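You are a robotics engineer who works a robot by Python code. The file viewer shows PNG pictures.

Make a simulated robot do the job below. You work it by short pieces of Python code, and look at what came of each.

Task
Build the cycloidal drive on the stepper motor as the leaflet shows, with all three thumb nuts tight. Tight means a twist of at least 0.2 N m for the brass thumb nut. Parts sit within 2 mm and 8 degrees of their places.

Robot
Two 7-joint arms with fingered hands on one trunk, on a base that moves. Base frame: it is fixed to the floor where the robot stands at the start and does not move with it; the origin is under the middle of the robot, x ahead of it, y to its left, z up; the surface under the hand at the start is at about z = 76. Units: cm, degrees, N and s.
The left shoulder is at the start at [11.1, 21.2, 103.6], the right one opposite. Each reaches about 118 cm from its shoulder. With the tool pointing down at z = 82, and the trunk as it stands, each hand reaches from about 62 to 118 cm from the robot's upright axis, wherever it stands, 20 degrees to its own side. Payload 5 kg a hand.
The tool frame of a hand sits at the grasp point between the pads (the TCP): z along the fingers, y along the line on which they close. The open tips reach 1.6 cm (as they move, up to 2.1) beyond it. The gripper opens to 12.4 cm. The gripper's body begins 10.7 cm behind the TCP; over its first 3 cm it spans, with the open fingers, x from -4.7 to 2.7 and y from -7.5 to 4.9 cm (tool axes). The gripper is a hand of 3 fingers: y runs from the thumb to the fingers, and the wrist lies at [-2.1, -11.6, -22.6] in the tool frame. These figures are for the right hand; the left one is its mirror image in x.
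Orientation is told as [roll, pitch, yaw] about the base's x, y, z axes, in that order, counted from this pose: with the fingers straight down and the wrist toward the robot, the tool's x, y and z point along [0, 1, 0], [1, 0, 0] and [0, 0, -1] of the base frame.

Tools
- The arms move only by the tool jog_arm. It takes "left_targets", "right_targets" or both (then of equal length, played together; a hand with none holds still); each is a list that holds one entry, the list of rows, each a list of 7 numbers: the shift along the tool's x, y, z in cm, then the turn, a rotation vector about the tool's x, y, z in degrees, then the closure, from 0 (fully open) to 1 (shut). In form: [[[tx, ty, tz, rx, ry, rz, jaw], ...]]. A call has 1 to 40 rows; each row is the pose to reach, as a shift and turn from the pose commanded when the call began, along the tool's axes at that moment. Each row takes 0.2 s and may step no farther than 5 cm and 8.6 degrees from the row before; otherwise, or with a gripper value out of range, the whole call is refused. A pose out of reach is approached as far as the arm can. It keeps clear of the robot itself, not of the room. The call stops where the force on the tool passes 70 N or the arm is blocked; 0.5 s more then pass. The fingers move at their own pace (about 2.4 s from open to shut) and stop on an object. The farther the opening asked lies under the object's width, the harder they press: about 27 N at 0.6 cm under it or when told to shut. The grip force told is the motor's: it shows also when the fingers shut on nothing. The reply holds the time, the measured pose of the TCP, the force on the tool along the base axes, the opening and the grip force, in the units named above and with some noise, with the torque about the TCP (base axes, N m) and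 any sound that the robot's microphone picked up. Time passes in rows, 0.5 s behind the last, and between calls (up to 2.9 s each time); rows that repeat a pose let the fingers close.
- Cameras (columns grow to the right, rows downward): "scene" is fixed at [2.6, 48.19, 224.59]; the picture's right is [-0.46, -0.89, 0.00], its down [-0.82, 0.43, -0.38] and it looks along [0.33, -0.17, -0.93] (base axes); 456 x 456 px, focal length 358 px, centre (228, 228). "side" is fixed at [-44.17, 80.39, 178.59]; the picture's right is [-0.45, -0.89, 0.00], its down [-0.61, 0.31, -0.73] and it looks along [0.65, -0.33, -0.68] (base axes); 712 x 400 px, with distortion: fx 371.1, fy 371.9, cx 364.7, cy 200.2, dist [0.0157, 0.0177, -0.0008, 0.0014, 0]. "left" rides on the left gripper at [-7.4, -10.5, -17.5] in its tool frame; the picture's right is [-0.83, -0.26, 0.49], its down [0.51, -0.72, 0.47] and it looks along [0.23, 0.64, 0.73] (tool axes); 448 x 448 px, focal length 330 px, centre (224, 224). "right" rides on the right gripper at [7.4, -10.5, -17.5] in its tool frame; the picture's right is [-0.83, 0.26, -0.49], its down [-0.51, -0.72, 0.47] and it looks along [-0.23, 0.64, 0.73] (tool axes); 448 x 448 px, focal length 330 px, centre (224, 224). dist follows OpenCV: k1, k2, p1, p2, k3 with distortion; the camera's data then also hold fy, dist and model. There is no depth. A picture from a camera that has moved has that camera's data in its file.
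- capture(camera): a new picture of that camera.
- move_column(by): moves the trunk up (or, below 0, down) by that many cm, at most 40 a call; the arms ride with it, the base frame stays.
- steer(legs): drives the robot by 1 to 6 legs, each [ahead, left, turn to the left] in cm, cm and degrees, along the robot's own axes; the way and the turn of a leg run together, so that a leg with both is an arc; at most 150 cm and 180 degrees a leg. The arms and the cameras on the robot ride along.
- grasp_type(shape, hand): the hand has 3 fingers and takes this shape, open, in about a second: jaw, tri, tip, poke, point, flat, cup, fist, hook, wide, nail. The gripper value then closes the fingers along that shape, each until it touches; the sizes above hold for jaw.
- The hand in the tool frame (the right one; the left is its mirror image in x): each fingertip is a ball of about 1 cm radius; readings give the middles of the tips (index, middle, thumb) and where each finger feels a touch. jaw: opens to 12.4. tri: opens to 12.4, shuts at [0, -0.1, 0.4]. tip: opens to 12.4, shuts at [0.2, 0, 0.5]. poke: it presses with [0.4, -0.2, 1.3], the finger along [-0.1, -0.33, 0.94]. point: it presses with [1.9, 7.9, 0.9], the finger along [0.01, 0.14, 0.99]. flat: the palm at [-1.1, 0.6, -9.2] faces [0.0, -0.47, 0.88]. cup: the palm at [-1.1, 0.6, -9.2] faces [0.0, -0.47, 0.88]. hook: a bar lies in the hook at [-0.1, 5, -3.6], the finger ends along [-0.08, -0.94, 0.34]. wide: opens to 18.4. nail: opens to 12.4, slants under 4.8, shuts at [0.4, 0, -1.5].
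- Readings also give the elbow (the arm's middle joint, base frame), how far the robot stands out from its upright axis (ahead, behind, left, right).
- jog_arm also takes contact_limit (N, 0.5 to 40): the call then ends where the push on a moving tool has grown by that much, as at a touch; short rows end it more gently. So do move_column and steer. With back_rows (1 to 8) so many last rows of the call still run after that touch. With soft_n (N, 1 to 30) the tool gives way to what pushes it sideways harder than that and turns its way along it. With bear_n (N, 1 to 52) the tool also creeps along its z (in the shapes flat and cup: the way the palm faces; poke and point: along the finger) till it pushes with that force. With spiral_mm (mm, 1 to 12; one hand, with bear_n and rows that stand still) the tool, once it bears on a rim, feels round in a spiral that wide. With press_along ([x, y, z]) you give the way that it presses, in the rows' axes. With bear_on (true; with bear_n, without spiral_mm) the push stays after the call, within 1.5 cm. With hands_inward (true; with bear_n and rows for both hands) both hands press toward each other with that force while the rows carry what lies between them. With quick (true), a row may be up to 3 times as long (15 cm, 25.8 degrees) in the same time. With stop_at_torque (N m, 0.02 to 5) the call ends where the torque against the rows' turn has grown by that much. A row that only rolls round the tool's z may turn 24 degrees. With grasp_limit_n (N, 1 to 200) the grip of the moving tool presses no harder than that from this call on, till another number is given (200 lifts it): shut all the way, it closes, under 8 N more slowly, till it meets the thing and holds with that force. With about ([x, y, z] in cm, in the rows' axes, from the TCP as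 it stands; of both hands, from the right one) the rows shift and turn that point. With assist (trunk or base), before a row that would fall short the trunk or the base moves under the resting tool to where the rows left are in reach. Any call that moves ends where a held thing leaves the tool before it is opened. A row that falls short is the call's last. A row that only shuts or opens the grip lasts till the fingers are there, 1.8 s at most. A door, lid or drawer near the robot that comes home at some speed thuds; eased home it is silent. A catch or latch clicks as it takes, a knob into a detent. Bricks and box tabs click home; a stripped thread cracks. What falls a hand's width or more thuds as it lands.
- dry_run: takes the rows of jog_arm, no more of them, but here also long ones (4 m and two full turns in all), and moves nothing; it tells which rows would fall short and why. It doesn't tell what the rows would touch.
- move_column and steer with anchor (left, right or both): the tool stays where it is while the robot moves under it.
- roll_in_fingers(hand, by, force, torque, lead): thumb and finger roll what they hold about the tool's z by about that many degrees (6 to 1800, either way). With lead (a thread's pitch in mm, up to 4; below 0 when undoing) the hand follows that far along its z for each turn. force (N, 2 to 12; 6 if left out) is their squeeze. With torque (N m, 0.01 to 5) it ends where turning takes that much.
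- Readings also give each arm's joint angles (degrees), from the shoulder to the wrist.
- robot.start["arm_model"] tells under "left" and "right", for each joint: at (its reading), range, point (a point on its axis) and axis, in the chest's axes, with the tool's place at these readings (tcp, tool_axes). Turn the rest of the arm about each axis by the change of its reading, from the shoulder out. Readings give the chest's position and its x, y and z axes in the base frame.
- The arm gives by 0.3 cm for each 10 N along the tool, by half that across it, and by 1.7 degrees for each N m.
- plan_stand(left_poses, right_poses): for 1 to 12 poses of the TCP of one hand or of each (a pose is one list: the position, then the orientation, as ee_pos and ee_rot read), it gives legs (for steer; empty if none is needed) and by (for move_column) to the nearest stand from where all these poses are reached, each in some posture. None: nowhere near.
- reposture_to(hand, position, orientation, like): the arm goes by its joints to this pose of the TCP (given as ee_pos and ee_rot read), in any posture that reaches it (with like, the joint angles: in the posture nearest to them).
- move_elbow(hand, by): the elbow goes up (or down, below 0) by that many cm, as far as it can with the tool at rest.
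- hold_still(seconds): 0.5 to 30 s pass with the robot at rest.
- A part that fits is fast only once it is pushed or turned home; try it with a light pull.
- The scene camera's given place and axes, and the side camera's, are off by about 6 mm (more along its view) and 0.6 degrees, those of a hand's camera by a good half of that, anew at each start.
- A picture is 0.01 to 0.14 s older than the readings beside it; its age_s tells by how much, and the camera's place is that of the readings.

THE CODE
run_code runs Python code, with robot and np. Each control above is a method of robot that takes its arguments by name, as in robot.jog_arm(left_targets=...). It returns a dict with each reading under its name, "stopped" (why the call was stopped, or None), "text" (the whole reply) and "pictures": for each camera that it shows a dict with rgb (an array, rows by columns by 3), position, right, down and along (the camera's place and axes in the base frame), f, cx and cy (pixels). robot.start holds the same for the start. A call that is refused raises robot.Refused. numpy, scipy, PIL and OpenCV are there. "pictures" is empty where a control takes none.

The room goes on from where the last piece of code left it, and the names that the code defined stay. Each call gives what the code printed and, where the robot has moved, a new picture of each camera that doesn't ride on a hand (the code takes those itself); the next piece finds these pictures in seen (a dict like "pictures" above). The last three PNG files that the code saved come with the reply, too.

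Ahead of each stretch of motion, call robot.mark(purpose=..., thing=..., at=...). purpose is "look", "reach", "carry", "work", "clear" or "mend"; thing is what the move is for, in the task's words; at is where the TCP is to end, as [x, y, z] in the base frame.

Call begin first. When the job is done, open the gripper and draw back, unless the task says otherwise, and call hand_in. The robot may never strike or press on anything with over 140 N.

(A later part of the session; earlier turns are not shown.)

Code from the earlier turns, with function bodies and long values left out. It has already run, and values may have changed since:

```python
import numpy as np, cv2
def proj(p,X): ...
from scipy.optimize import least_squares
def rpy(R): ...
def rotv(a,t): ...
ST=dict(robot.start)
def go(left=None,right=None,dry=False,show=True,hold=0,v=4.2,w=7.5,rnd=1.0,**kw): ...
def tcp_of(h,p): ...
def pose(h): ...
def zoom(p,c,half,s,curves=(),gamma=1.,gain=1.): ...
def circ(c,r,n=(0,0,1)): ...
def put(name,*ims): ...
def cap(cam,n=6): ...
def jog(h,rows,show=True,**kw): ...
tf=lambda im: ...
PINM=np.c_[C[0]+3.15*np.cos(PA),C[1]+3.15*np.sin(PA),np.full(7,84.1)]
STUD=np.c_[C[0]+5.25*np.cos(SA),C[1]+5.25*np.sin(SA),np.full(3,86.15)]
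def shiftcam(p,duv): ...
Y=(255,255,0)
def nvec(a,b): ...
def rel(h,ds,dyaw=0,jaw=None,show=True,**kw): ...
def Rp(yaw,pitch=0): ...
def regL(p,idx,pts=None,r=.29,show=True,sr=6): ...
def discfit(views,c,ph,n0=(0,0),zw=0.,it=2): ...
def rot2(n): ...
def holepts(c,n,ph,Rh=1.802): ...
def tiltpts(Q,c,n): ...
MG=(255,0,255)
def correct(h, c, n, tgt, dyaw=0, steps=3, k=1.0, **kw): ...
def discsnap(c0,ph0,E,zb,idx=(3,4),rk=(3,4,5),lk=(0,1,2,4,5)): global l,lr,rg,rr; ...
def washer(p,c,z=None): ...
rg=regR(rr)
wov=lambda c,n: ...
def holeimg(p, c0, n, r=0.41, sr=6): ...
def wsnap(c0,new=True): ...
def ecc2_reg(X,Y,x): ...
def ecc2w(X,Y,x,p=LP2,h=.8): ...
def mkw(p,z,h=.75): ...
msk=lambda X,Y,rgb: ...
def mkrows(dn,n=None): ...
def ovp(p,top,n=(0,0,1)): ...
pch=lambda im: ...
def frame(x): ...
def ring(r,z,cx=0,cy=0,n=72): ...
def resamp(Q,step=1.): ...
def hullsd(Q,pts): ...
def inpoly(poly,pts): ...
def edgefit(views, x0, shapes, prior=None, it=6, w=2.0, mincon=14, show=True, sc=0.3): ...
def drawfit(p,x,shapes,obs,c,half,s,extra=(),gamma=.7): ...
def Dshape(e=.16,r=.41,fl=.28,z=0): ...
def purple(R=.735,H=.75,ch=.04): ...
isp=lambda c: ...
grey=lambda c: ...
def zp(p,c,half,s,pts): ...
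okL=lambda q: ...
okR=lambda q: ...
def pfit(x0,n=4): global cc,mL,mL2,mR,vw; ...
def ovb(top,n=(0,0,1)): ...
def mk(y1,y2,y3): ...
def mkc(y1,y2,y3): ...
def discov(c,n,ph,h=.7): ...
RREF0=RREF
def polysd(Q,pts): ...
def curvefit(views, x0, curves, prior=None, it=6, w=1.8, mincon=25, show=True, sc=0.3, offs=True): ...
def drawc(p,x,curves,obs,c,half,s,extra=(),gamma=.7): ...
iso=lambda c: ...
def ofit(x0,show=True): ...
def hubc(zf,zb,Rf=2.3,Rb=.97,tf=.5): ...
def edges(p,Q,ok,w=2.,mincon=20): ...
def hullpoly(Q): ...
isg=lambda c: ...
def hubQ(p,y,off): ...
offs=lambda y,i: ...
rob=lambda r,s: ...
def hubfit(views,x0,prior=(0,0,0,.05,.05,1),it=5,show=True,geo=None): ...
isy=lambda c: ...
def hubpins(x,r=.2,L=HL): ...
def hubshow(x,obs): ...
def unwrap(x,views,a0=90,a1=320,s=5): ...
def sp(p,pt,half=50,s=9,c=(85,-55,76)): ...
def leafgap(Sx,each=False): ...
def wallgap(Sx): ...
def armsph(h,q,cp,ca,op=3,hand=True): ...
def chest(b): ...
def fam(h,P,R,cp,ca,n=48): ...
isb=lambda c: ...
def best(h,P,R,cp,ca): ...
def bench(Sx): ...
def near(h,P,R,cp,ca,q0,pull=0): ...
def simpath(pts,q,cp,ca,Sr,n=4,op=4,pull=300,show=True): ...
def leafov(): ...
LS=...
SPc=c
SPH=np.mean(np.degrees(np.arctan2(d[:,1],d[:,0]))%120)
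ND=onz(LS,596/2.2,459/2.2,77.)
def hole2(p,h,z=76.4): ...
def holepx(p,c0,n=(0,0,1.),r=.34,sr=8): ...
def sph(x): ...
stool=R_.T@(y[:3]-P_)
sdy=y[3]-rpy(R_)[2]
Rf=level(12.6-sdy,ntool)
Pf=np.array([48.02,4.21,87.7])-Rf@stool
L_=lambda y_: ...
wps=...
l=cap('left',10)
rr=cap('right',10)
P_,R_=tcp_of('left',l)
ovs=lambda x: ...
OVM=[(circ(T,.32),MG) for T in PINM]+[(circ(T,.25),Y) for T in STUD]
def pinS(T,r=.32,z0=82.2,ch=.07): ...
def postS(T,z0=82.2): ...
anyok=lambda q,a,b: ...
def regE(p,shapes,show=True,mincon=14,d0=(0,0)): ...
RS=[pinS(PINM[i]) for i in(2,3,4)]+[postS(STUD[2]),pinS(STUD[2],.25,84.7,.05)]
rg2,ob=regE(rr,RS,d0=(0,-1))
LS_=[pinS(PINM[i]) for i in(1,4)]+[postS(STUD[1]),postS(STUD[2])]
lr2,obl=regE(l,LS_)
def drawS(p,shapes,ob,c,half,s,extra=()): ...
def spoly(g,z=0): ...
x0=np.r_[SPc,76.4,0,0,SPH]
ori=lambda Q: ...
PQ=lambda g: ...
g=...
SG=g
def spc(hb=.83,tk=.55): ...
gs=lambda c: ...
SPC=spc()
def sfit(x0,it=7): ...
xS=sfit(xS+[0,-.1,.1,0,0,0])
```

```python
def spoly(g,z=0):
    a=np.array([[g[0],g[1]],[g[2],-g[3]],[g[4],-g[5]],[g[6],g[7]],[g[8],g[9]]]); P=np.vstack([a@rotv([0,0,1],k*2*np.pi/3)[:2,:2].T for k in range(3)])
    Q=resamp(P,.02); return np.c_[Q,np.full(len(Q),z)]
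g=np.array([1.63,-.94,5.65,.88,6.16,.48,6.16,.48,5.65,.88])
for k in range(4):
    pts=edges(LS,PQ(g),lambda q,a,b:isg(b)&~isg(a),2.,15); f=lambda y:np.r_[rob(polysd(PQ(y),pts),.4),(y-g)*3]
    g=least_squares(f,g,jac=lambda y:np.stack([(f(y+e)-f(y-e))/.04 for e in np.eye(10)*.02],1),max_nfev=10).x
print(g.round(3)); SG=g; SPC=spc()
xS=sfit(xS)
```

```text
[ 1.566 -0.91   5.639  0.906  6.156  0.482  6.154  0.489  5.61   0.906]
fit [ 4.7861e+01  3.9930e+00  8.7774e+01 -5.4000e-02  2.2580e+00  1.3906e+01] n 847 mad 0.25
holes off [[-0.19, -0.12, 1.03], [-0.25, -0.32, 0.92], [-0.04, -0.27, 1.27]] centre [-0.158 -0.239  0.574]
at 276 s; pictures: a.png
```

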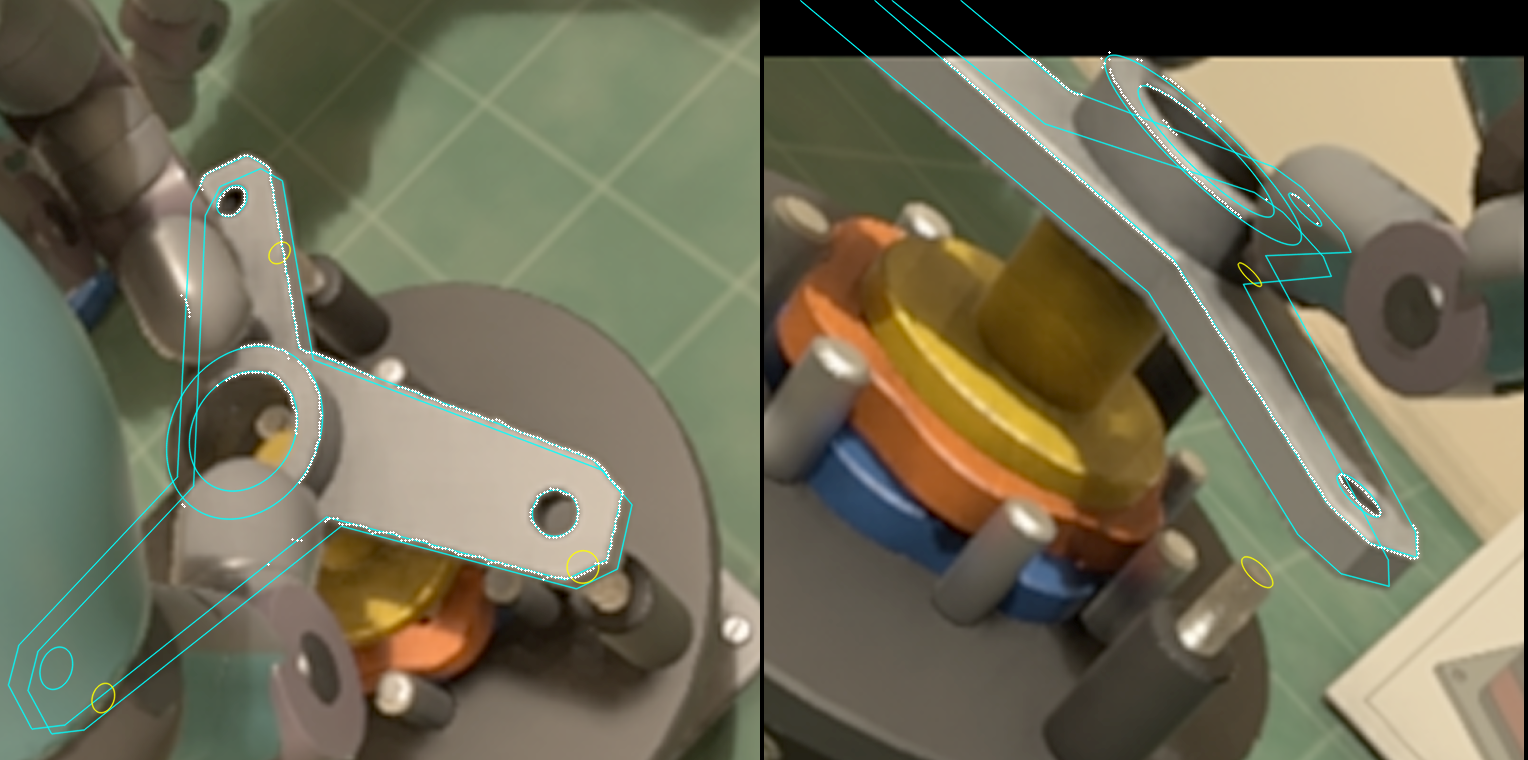

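```python
def snap2(ls=None):
    global l,rr,lr2,rg2,P_,R_
    l=cap('left',8); rr=cap('right',8); P_,R_=tcp_of('left',l)
    rg2,_=regE(rr,RS,d0=(0,-2)); lr2,_=regE(l,ls or LS_)
r=correct('left',xS[:3],nvec(xS[3],xS[4]),[48.01,4.215,87.38],dyaw=12.6-xS[5],steps=3)
snap2(); xS=sfit(np.r_[48.01,4.215,87.38,0,0,12.6])
```

```text
t 277.0 stopped: None
  left [48.18, 4.1, 87.72] [-0.4, 0.2, -98.3] F [-0.5, 0.1, 0.2] T [-0.01, 0.0, -0.04] w 2.06 g 6.0 q [113.1, 109.8, -103.7, 115.9, 122.0, -69.4, -90.1] el [11.56, 26.87, 123.64]
  | left_touch: [[-0.38, 1.22, -0.68], -, [-0.4, -1.64, -0.54]]
  | left joints allow a turn about the tool's z of: [120.0, -70.0]
shift [ 1.15 -3.8   0.62] n [84, 97, 71, 104, 52] mad 0.27
shift [-0.91 -0.04  0.28] n [40, 42, 66, 66] mad 0.21
fit [47.93   4.175 87.321 -0.226  0.092 11.554] n 834 mad 0.27
holes off [[-0.07, -0.13, 0.64], [-0.02, 0.03, 0.6], [-0.18, -0.01, 0.62]] centre [-0.088 -0.036  0.121]
at 277 s; pictures: scene, side, a.png
```

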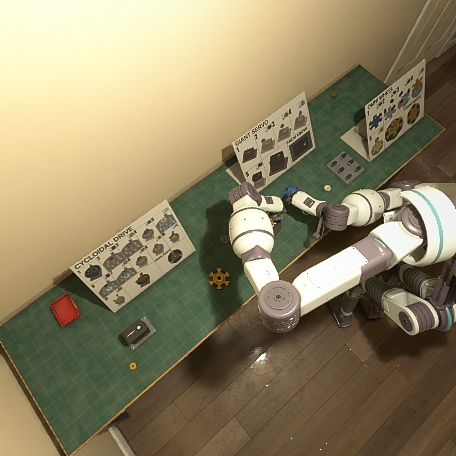

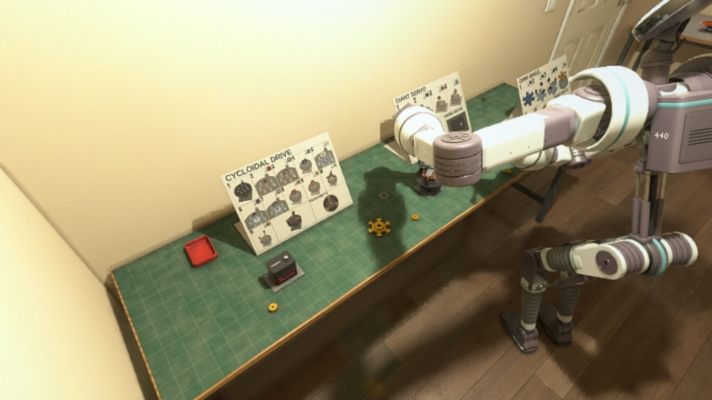

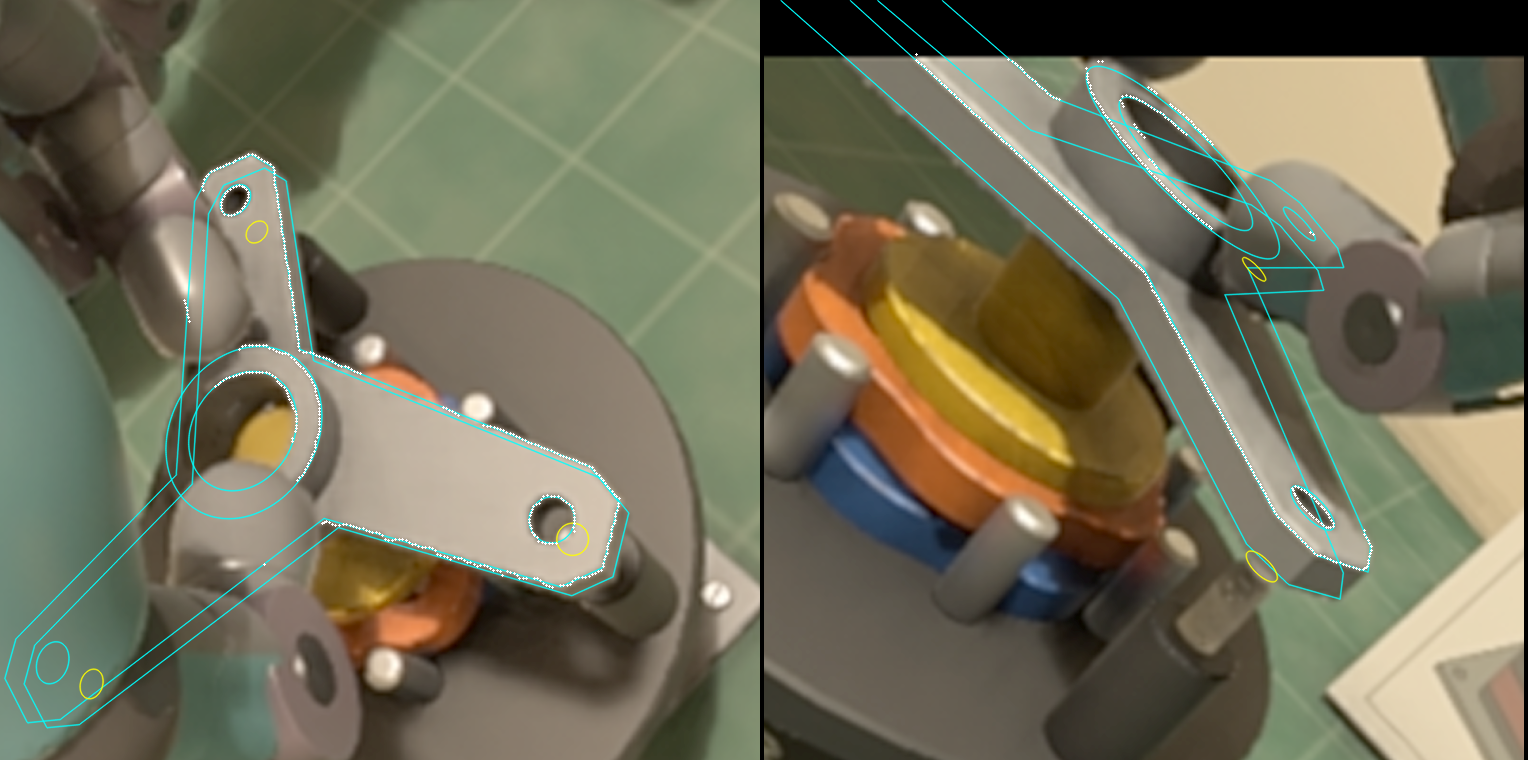

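```python
Pn,Rn=pose('left'); c=xS[:3]; rows=[]
for s,dz in((1,-.02),(1,-.14),(1,-.3),(1,-.45),(1,-.45)):
    Rz=rotv([0,0,1],np.radians(1.0*s)); Ps=c+np.array([.085*s,.04*s,dz])+Rz@(Pn-c); rows.append(np.r_[Rn.T@(Ps-Pn),Rn.T@[0,0,1.0*s],1])
r=jog('left',rows,contact_limit=2.5)
snap2(); xS=sfit(np.r_[48.01,4.215,86.87,0,0,12.6])
```

```text
t 278.2 stopped: None
  left [48.21, 4.11, 87.1] [-0.4, 0.6, -97.4] F [-1.0, 0.6, -0.1] T [0.02, 0.02, 0.0] w 2.06 g 6.3 q [112.8, 109.7, -104.0, 115.8, 121.6, -68.3, -89.6] el [11.46, 27.0, 123.28]
  | left_touch: [[-0.34, 1.31, -0.57], -, [-0.36, -1.7, -0.59]]
  | left joints allow a turn about the tool's z of: [120.0, -70.0]
shift [ 0.8  -3.37  0.51] n [68, 77, 68, 139, 43] mad 0.32
shift [-0.18 -0.55  0.22] n [53, 31, 69, 61] mad 0.23
fit [48.037  4.231 86.84   1.314 -0.162 12.071] n 846 mad 0.24
holes off [[0.01, -0.02, 0.03], [0.04, 0.06, 0.23], [-0.04, 0.04, 0.16]] centre [ 0.004  0.023 -0.36 ]
at 279 s; pictures: scene, side, a.png
```

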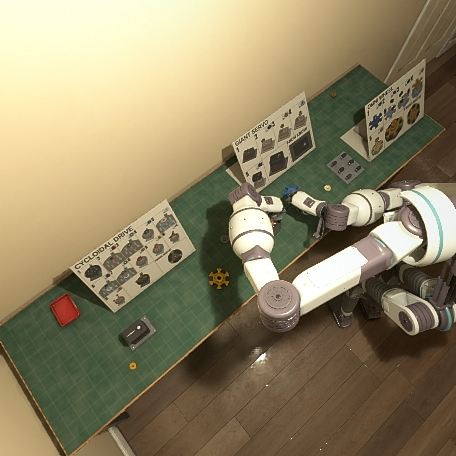

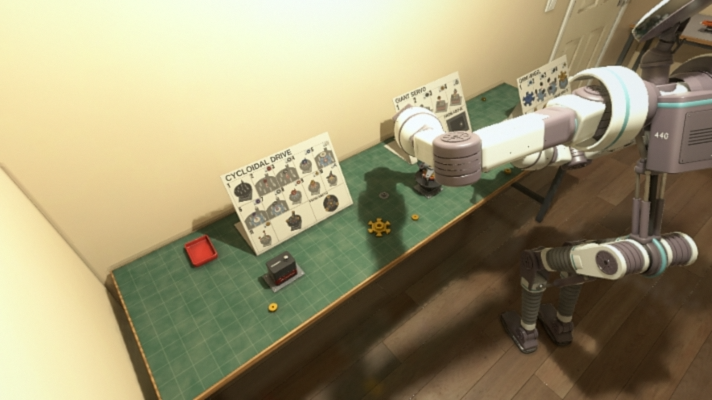

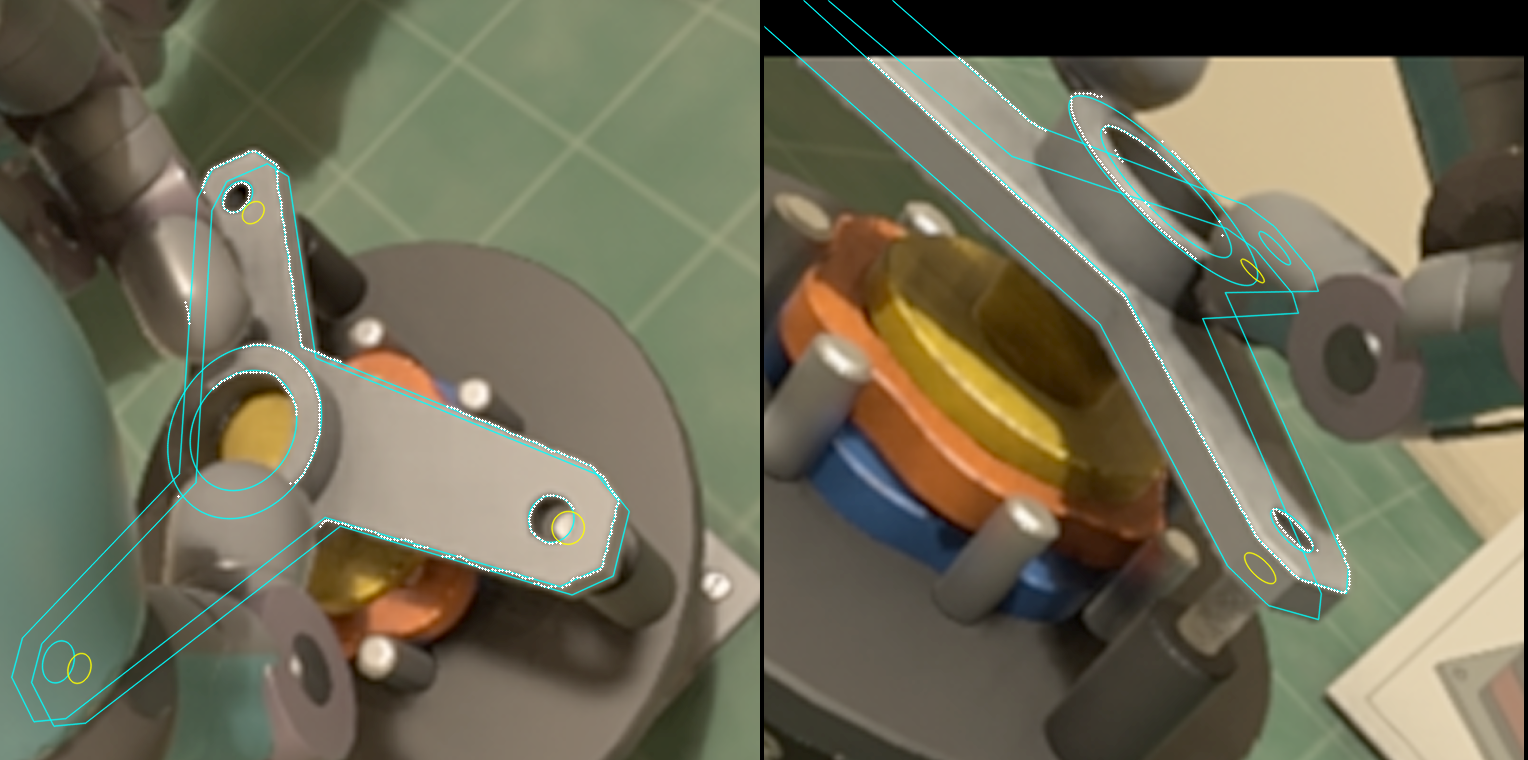

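```python
Pn,Rn=pose('left'); c=xS[:3]; rows=[]
for s,dz in((1,-.03),(1,-.16),(1,-.32),(1,-.5),(1,-.7),(1,-.7)):
    Rz=rotv([0,0,1],np.radians(.5*s)); Ps=c+np.array([-.01*s,-.02*s,dz])+Rz@(Pn-c); rows.append(np.r_[Rn.T@(Ps-Pn),Rn.T@[0,0,.5*s],1])
r=jog('left',rows,contact_limit=2.5)
snap2(); xS=sfit(np.r_[48.02,4.21,86.15,0,0,12.6])
```

```text
t 280.6 stopped: stopped in row 6 (left hand): the held thing left the tool; the commanded pose is now the measured one
  left [48.44, 4.06, 86.66] [-0.4, 0.6, -96.9] F [-0.3, -0.6, -0.3] T [0.0, 0.01, 0.02] w 0.73 g 0.0 q [112.4, 109.3, -104.5, 115.5, 121.6, -67.3, -89.7] el [11.79, 26.46, 123.48]
  | left joints allow a turn about the tool's z of: [120.0, -60.0]
  | stopped in row 6 (left hand): the held thing left the tool; the commanded pose is now the measured one
shift [ 0.02 -2.61  0.3 ] n [62, 80, 63, 132, 22] mad 0.32
shift [1.43 0.17 0.18] n [51, 37, 61, 47] mad 0.31
fit [47.962  4.343 86.079 -7.091  4.172 13.939] n 282 mad 0.26
holes off [[-0.05, 0.23, -0.08], [-0.04, -0.02, -1.33], [0.12, 0.06, -0.43]] centre [ 0.009  0.093 -1.115]
at 281 s; pictures: scene, side, a.png
```

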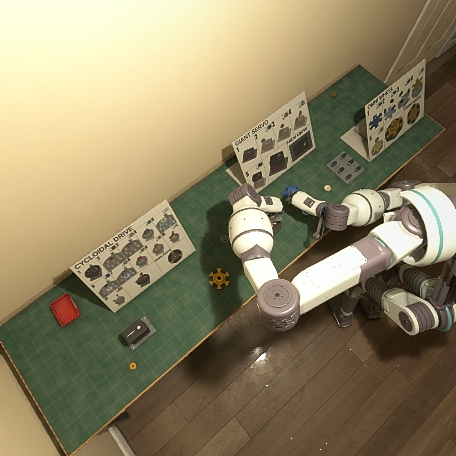

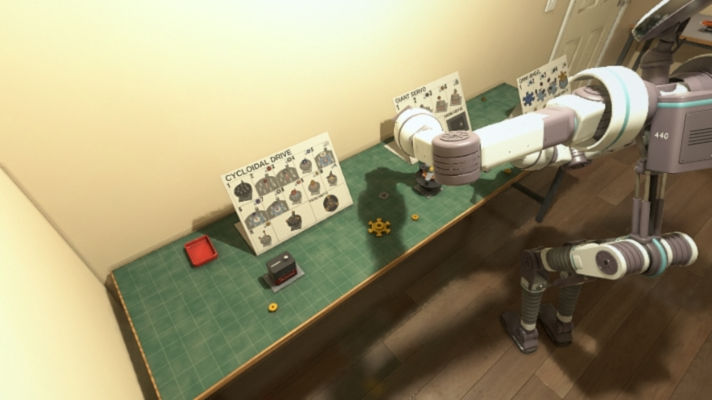

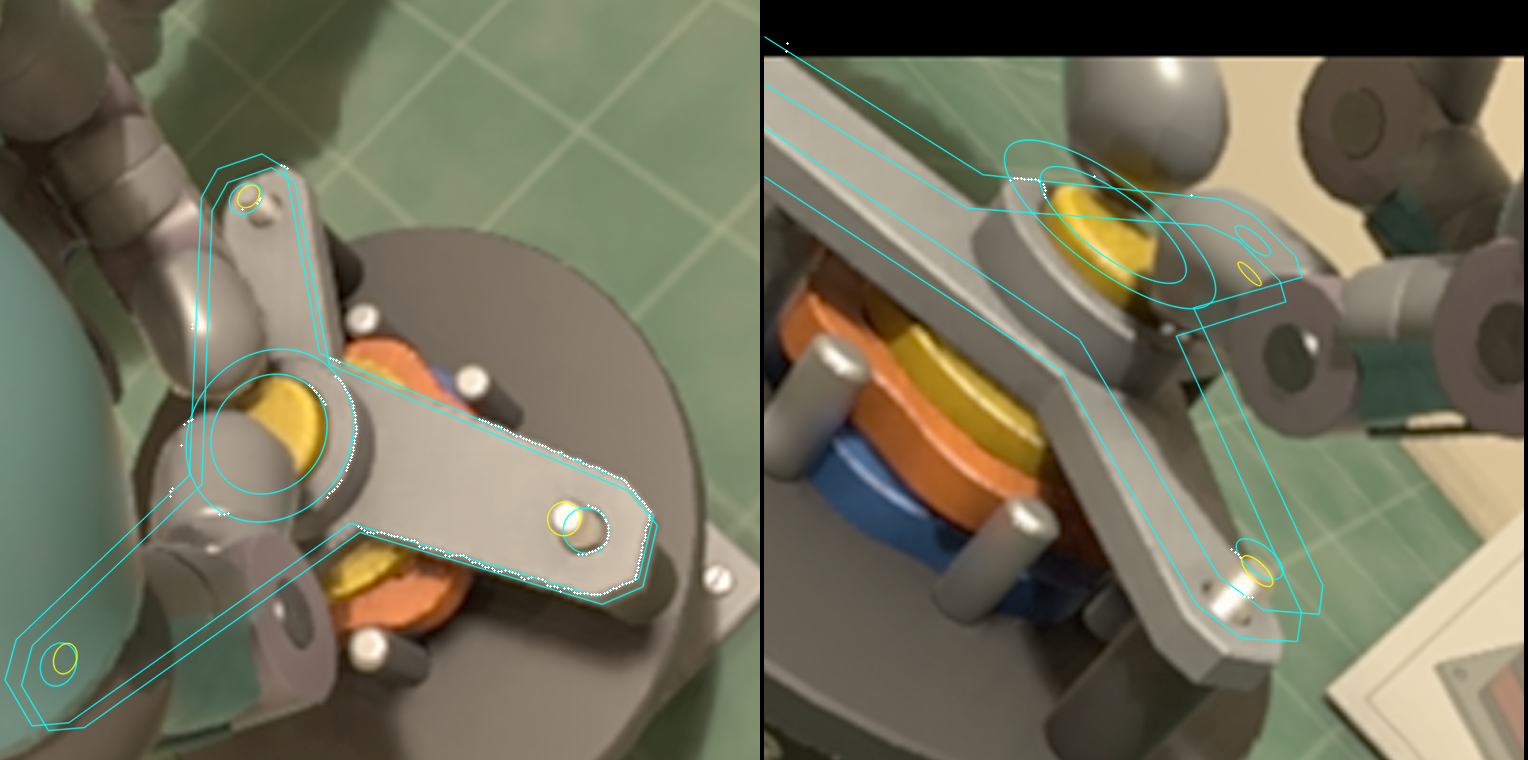

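```python
xS=sfit(np.r_[48.02,4.21,85.25,0,0,12.6]); COVER=xS.copy()
```

```text
fit [ 4.7960e+01  4.2240e+00  8.5503e+01 -1.1630e+00 -3.5000e-02  1.2773e+01] n 839 mad 0.28
holes off [[-0.05, 0.03, -1.09], [-0.06, 0.0, -1.27], [-0.03, 0.01, -1.23]] centre [-0.049  0.015 -1.697]
at 281 s; pictures: a.png
```

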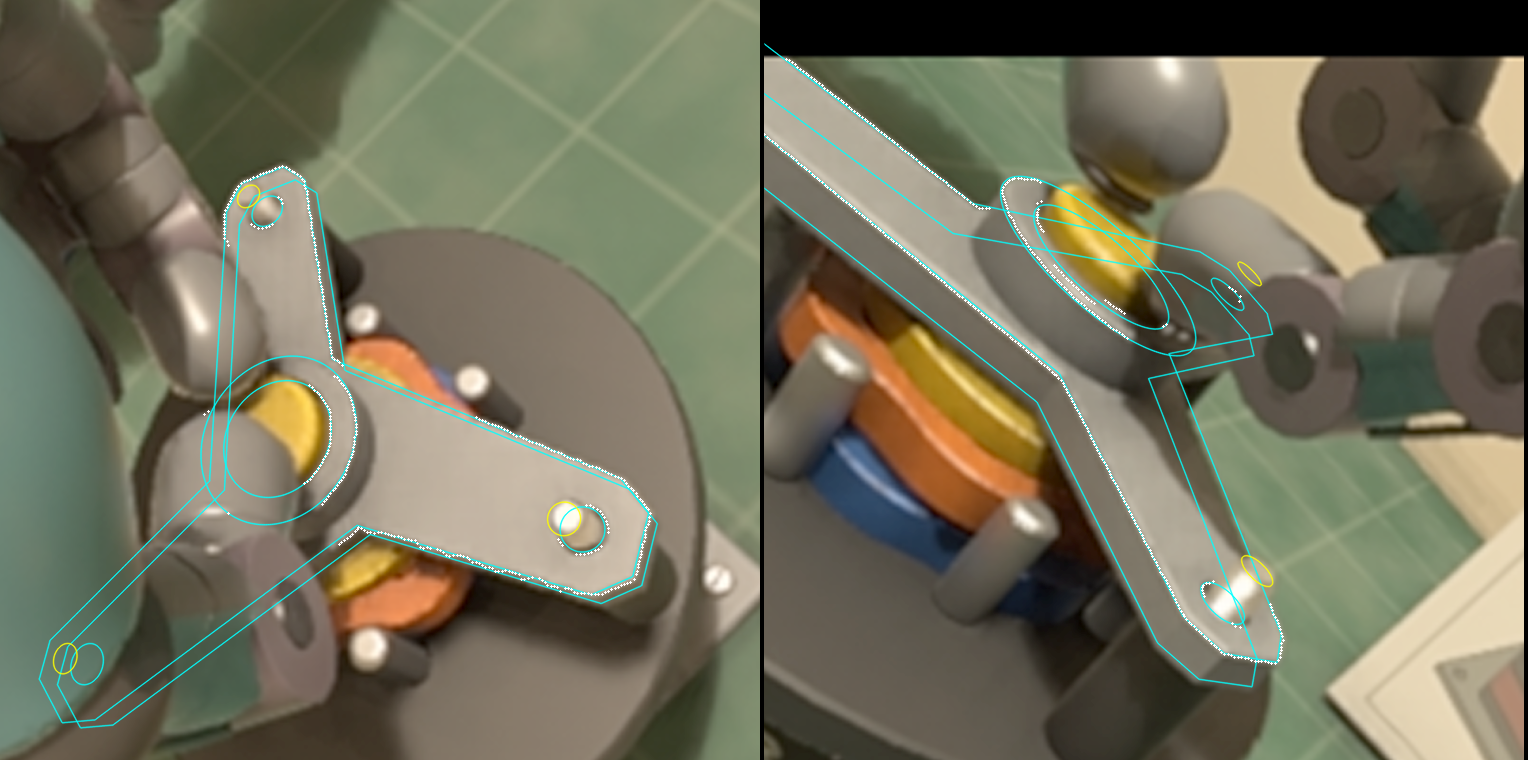

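```python
T=STUD[2]; ex=[(circ([T[0],T[1],z],.68),c_) for z,c_ in((84.7,(0,255,255)),(84.9,(255,0,0)))]+[(circ(T,.28),Y)]
rq=cap('right',24); rq2,_=regE(rq,RS[:4],d0=(0,-2))
rga,_=regE(rg,RS)
put('a.png',zoom(rga,T-[0,0,1.2],30,12,ex,gamma=.55),zoom(rq2,T-[0,0,1.2],30,12,ex,gamma=.55))
put('b.png',zoom(rq2,np.array([80,90.]),85,6,gamma=.55))
```

```text
shift [-0.14 -2.47  0.22] n [67, 82, 68, 133] mad 0.32
shift [ 0.1  -0.17  0.66] n [23, 45, 67, 125, 52] mad 0.31
at 281 s; pictures: a.png, b.png
```

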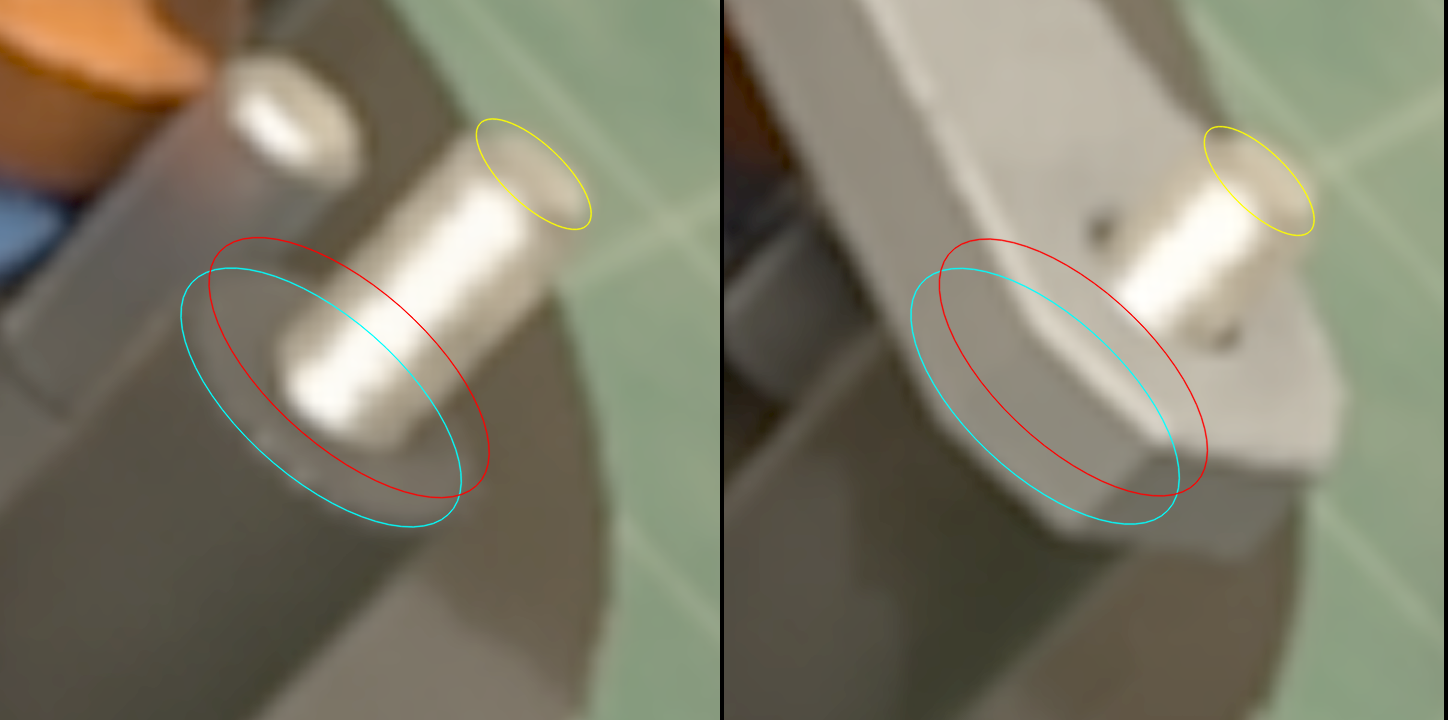

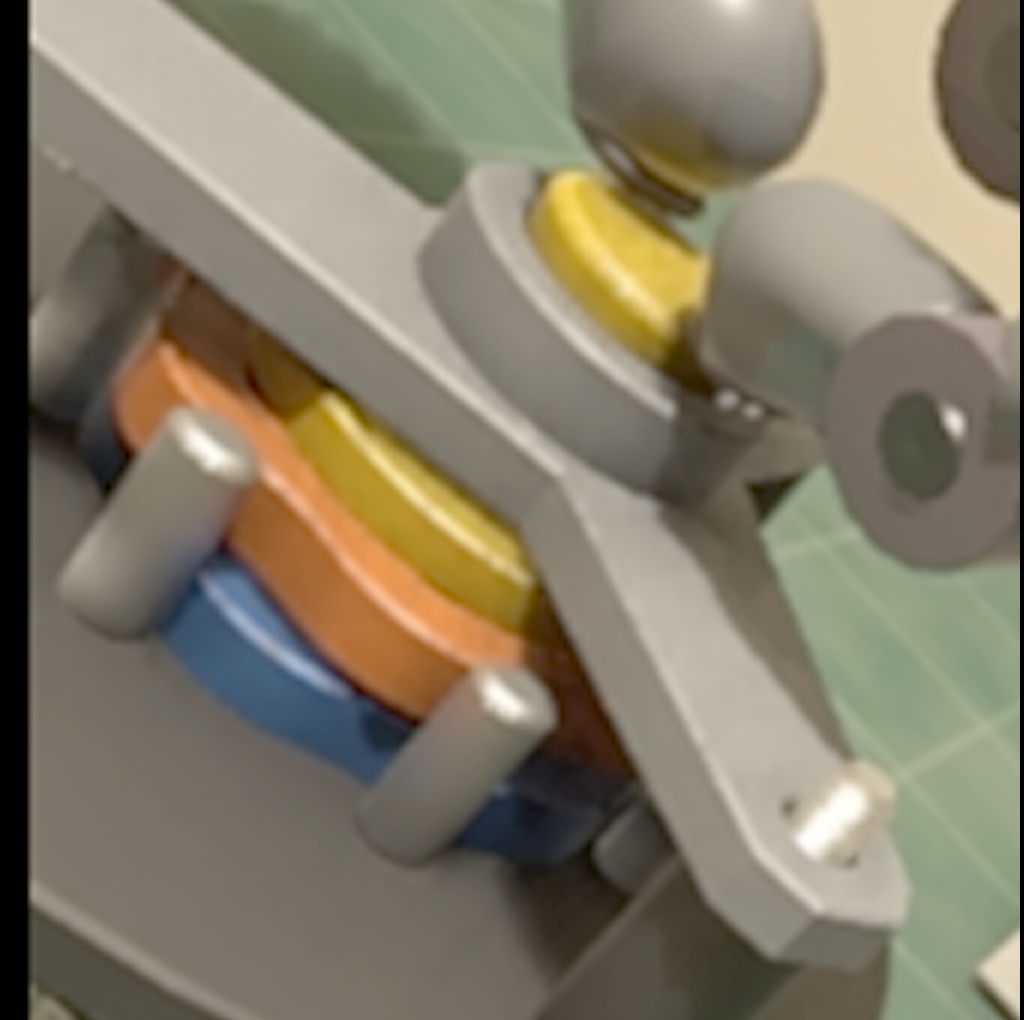

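```python
robot.mark(purpose='work',thing='grey cover',at=[48.35,4.05,85.6])
r=rel('left',[[-.05,0,0],[-.08,0,-.1],[-.08,0,-.4],[-.08,0,-.65],[-.08,0,-.85],[-.08,0,-1.0],[-.08,0,-1.15],[-.08,0,-1.3]],jaw=.88,contact_limit=6)
snap2(); xS=sfit(np.r_[48.0,4.21,85.35,0,0,12.6])
```

```text
t 282.9 stopped: stopped in row 6 (left hand): the force on the tool changed by as much as was asked; the commanded pose now lies on the row's line, as far along as the tool got
  left [48.37, 4.05, 86.16] [-0.4, 0.6, -96.9] F [-0.5, 0.3, 3.2] T [-0.03, -0.02, 0.02] w 1.45 g 0.2 q [111.9, 109.1, -104.9, 115.4, 121.7, -66.6, -90.2] el [11.87, 26.64, 123.43]
  | left_touch: [[-0.97, 1.13, -0.47], -, -]
  | left joints allow a turn about the tool's z of: [120.0, -60.0]
  | stopped in row 6 (left hand): the force on the tool changed by as much as was asked; the commanded pose now lies on the row's line, as far along as the tool got
shift [-0.35 -2.55  0.19] n [59, 77, 67, 124, 20] mad 0.27
shift [ 0.61 -1.7   0.1 ] n [44, 44, 72, 45] mad 0.25
fit [ 4.7932e+01  4.1650e+00  8.5520e+01 -1.3080e+00 -5.2000e-02  1.2676e+01] n 849 mad 0.27
holes off [[-0.08, -0.04, -1.06], [-0.08, -0.05, -1.26], [-0.07, -0.05, -1.22]] centre [-0.076 -0.045 -1.68 ]
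at 283 s; pictures: scene, side, a.png
```

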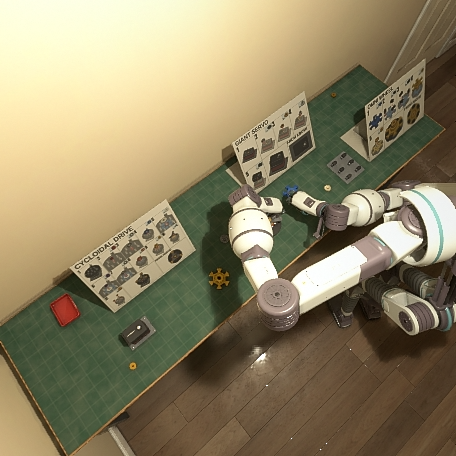

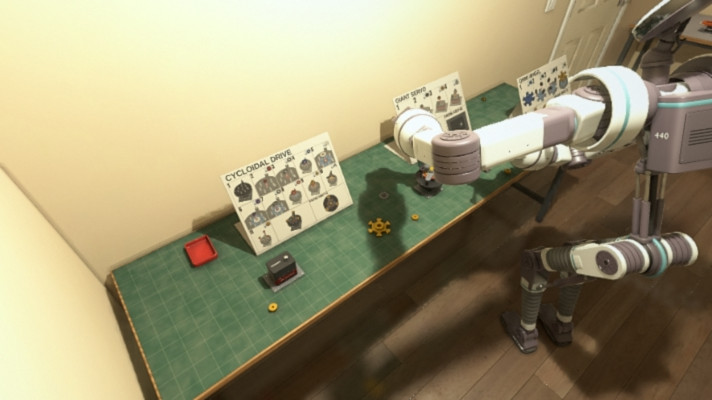

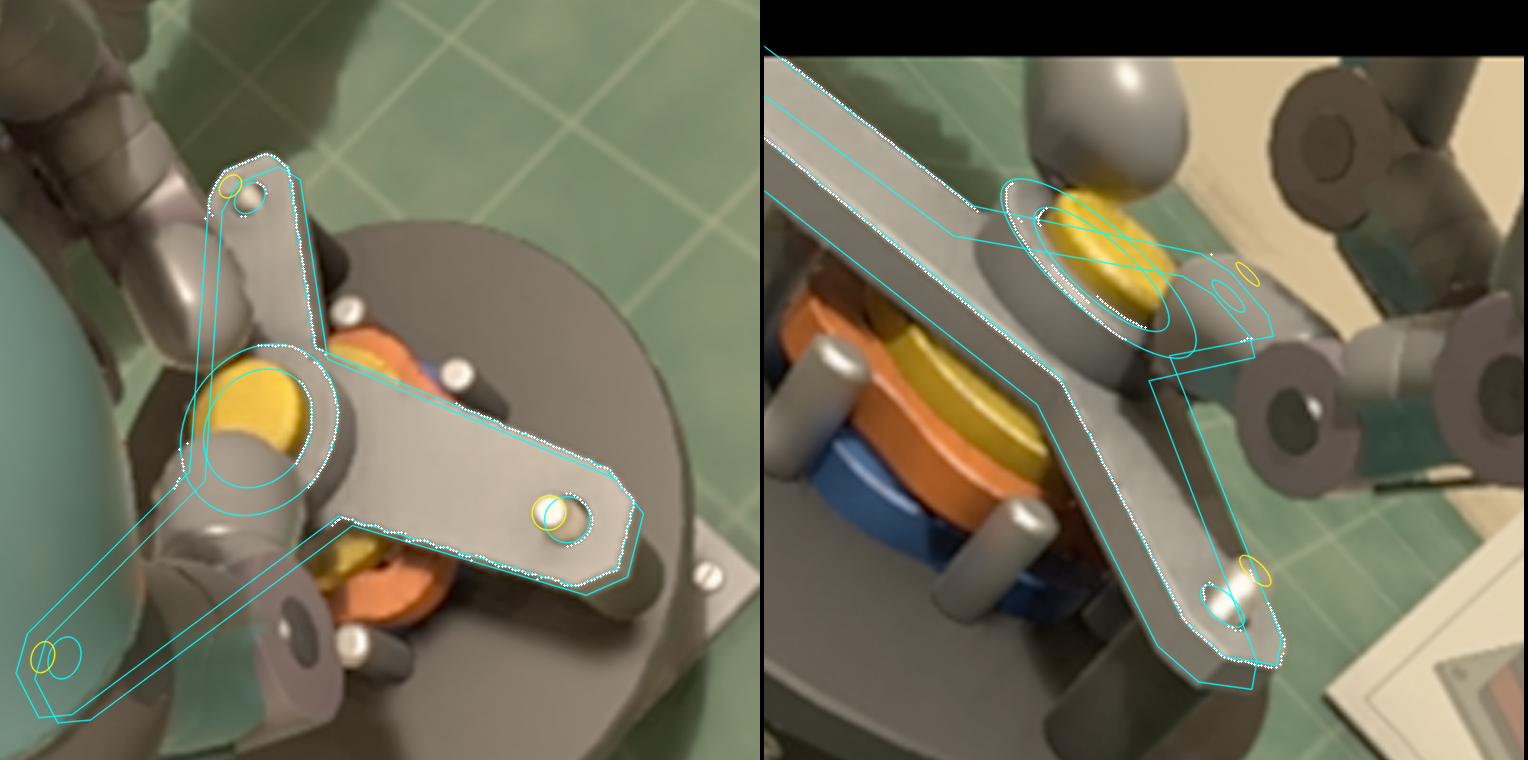

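```python
cp,ca=np.array(ST['chest position']),np.array(ST['chest axes']); Sr=armsph('right',ST['right_joint angles'],cp,ca,2); P_,R_=pose('left')
Rk=Rp(-58,-1.5); Pk=ND-Rk@np.array([-.35,-.15,0]); Pk[2]=76.32; print(Pk)
wps=[(P_+[0,0,4],R_,.86,2.5),((52,0,100),Rp(-90,-1),.75),((59,-13,104),Rp(-80,-1),.72),((73,-37,104),Rp(-66,-1),.72),((88,-54.5,97),Rp(-58,-1.5),.72),((95,-63.5,87),Rk,.72),(Pk+[-.2,0,5],Rk,.72,3),(Pk+[0,0,2.6],Rk,.72,1.8)]
q=simpath([(P_,-97)]+[(w[0],rpy(w[1])[2]) for w in wps]+[(Pk,-58)],np.array(ST['left_joint angles']),cp,ca,Sr,n=1,op=3.5)
print('wall',wallgap(armsph('left',q,cp,ca)))
r=go(left=wps+[(Pk,Rk,.72)],dry=True)
```

```text
[ 97.2381187 -65.4017518  76.32     ]
[48.  4. 90.] -97 [ 114.  111. -101.  117.  123.  -71.  -88.] el [ 10.  27. 124.] leaf [19.7 53.5 59.6] right 4.2
[ 52.   0. 100.] -90 [111. 109. -86. 119. 126. -73. -72.] el [ 13.  27. 125.] leaf [21.2 48.8 55.5] right 6.5
[ 59. -13. 104.] -80 [106.  95. -75. 122. 117. -64. -44.] el [ 24.  25. 124.] leaf [19.1 34.7 42.6] right 11.4
[ 73. -37. 104.] -66 [113.  62. -80. 112.  92. -59.  -3.] el [ 47.  12. 122.] leaf [11.1 12.3 21.5] right 11.1
[ 88. -54.  97.] -58 [110.  35. -82.  81.  82. -55.   2.] el [ 58.  -7. 118.] leaf [12.2 11.6 19.2] right 8.3
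[ 95. -64.  87.] -58 [105.  18. -83.  55.  85. -49. -10.] el [ 60. -21. 114.] leaf [ 5.4 10.2 16.8] right 7.3
[ 97. -65.  81.] -58 [102.  11. -82.  41.  88. -46. -20.] el [ 59. -27. 111.] leaf [ 5.   6.8 15.9] right 7.3
[ 97. -65.  79.] -58 [101.  10. -82.  37.  90. -45. -23.] el [ 58. -28. 110.] leaf [ 4.7  5.9 15.1] right 7.1
[ 97. -65.  76.] -58 [100.   8. -82.  34.  91. -43. -26.] el [ 58. -29. 109.] leaf [ 4.4  5.  13.9] right 6.6
wall 0.45892554949455455
rows 31 every row is in reach
left fingertips at the last pose, as now bent (base frame): [[98.0, -66.9, 77.7], [98.3, -64.0, 81.9], [96.3, -63.8, 77.9]]
at 283 s; pictures: scene, side
```

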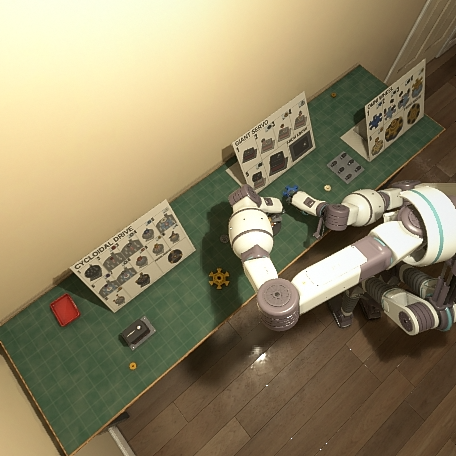

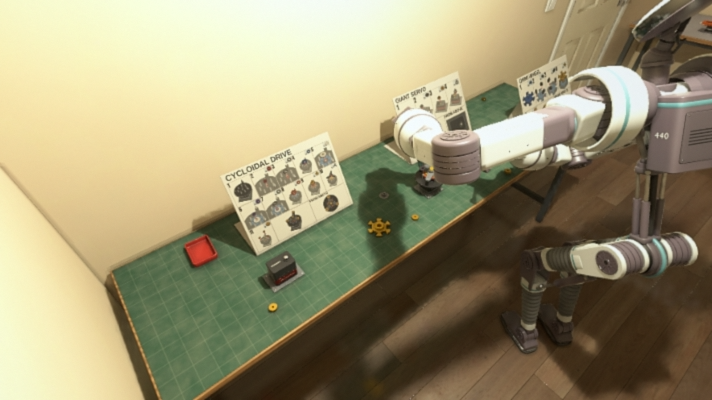

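```python
robot.mark(purpose='reach',thing='brass thumb nut',at=Pk.round(1).tolist())
r=go(left=wps[:5]+[((95.3,-64,84),Rk,.72)])
LN=cap('left',10); P_,R_=tcp_of('left',LN)
NC=[ring(1.27,0,n=200),ring(.32,0,n=80)]
def nutfit(views,x0,prior=(0,0,0,.05,.05,1),it=5,show=True,hole=True):
    x=np.array(x0,float); x0=x.copy(); prior=np.array(prior)
    SH=[np.vstack([ring(1.27,0),ring(1.27,-1.)]),ring(1.25,0),ring(.32,0)]
    OK=[lambda q,a,b:isn(a)&~isn(b),lambda q,a,b:isn(a)&isn(b)&(a[:,0]>b[:,0]+25),lambda q,a,b:hole&isn(b)&isn(a)&(b[:,0]>a[:,0]+20)]
    QQ=lambda p,y:[hullpoly(proj(p,y[:3]+S_@frame(y).T)) for S_ in SH]
    for k in range(it):
        ob=[[edges(p,Q,ok,(3.5 if k<2 else 1.8) if j<2 else 1.8,15) for j,(Q,ok) in enumerate(zip(QQ(p,x),OK))] for p in views]
        f=lambda y:np.r_[rob(np.concatenate([polysd(Q,pts) for p,o in zip(views,ob) for Q,pts in zip(QQ(p,y),o) if len(pts)]),.4),(y-x0)*prior]
        s_=least_squares(f,x,jac=lambda y:np.stack([(f(y+d)-f(y-d))/(2*d.sum()) for d in np.diag([.01]*3+[.2]*3)],1),max_nfev=10); x=s_.x
    if show: print('nut',x[:5].round(3).tolist(),'n',[[len(a) for a in o] for o in ob],'mad',np.median(abs(s_.fun)).round(2))
    return x,[(p,0,np.vstack(o)) for p,o in zip(views,ob)]
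isn=lambda c:(c[:,2]<.55*c[:,1])&(c[:,0]>1.02*c[:,1])
NC=[ring(1.27,0,n=200),ring(1.27,-1,n=200),ring(.32,0,n=80)]
xN,obs=nutfit([LN],np.r_[ND,0,0,0],prior=(0,0,50,5,5,1)); print(R_.T@(xN[:3]-P_))
put('a.png',drawc(LN,xN,NC,obs,xN[:3],35,8),cv2.resize(LN['rgb'],None,fx=1.5,fy=1.5))
```

```text
t 289.1 stopped: None
  left [95.59, -63.61, 83.96] [-0.2, -1.4, -57.7] F [0.6, -0.5, 0.7] T [0.01, 0.0, 0.0] w 3.44 g 0.1 q [105.6, 17.5, -88.9, 52.3, 90.2, -43.2, -12.4] el [59.47, -21.72, 113.58]
  | left joints allow a turn about the tool's z of: [30.0, -110.0]
nut [97.064, -65.34, 77.0, -0.046, 0.004] n [[67, 75, 25]] mad 0.26
[0.37991905 1.98251737 6.93110511]
at 289 s; pictures: scene, side, a.png
```

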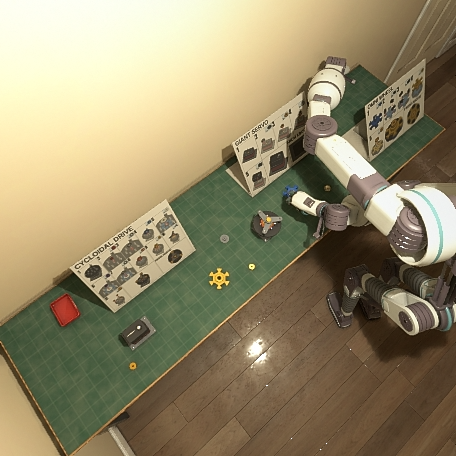

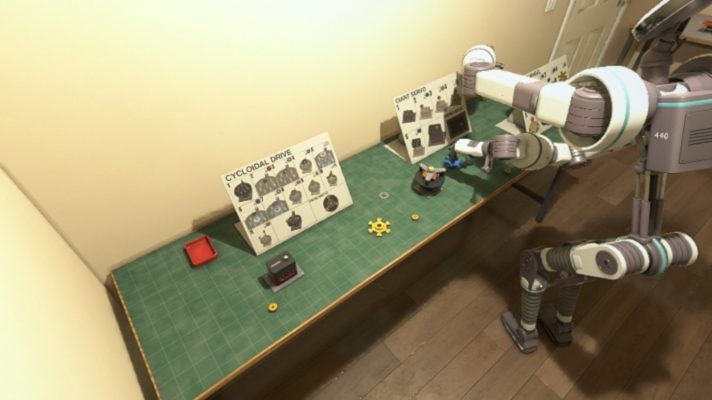

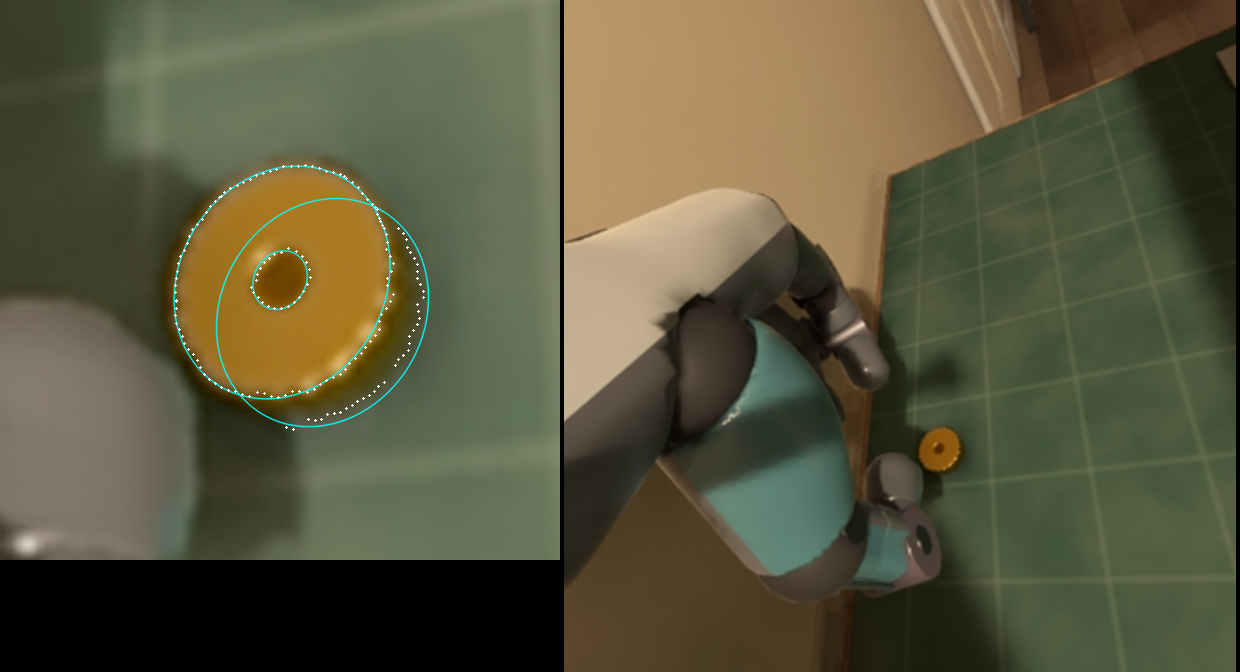

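```python
Pk=xN[:3]-Rk@np.array([-.35,-.15,0]); Pk[2]=76.3
r=go(left=[(Pk+[-.2,.15,3.6],Rk,.73,2.5),(Pk+[0,0,1.2],Rk,.73,1.5)],contact_limit=6)
LN2=cap('left',10); P_,R_=tcp_of('left',LN2)
xN,obs=nutfit([LN2],xN,prior=(0,0,50,5,5,1)); print(R_.T@(xN[:3]-P_),P_)
xq,_=nutfit([LN2],xN,prior=(0,0,0,5,5,1))
put('a.png',drawc(LN2,xN,NC,obs,xN[:3],45,8))
```

```text
t 292.3 stopped: None
  left [97.51, -65.34, 77.49] [-0.2, -1.4, -57.7] F [-0.1, 1.2, 0.4] T [0.01, 0.02, 0.01] w 3.35 g 0.0 q [100.7, 9.8, -84.7, 37.2, 92.8, -41.8, -23.8] el [58.15, -27.67, 109.54]
  | left joints allow a turn about the tool's z of: [10.0, -100.0]
nut [96.984, -65.561, 76.999, -0.073, -0.01] n [[70, 55, 8]] mad 0.27
[-0.24804345 -0.1389076   0.61357509] [ 97.25976014 -65.53301341  77.61535182]
nut [97.239, -65.707, 76.636, -0.087, -0.025] n [[70, 47, 2]] mad 0.23
at 292 s; pictures: scene, side, a.png
```

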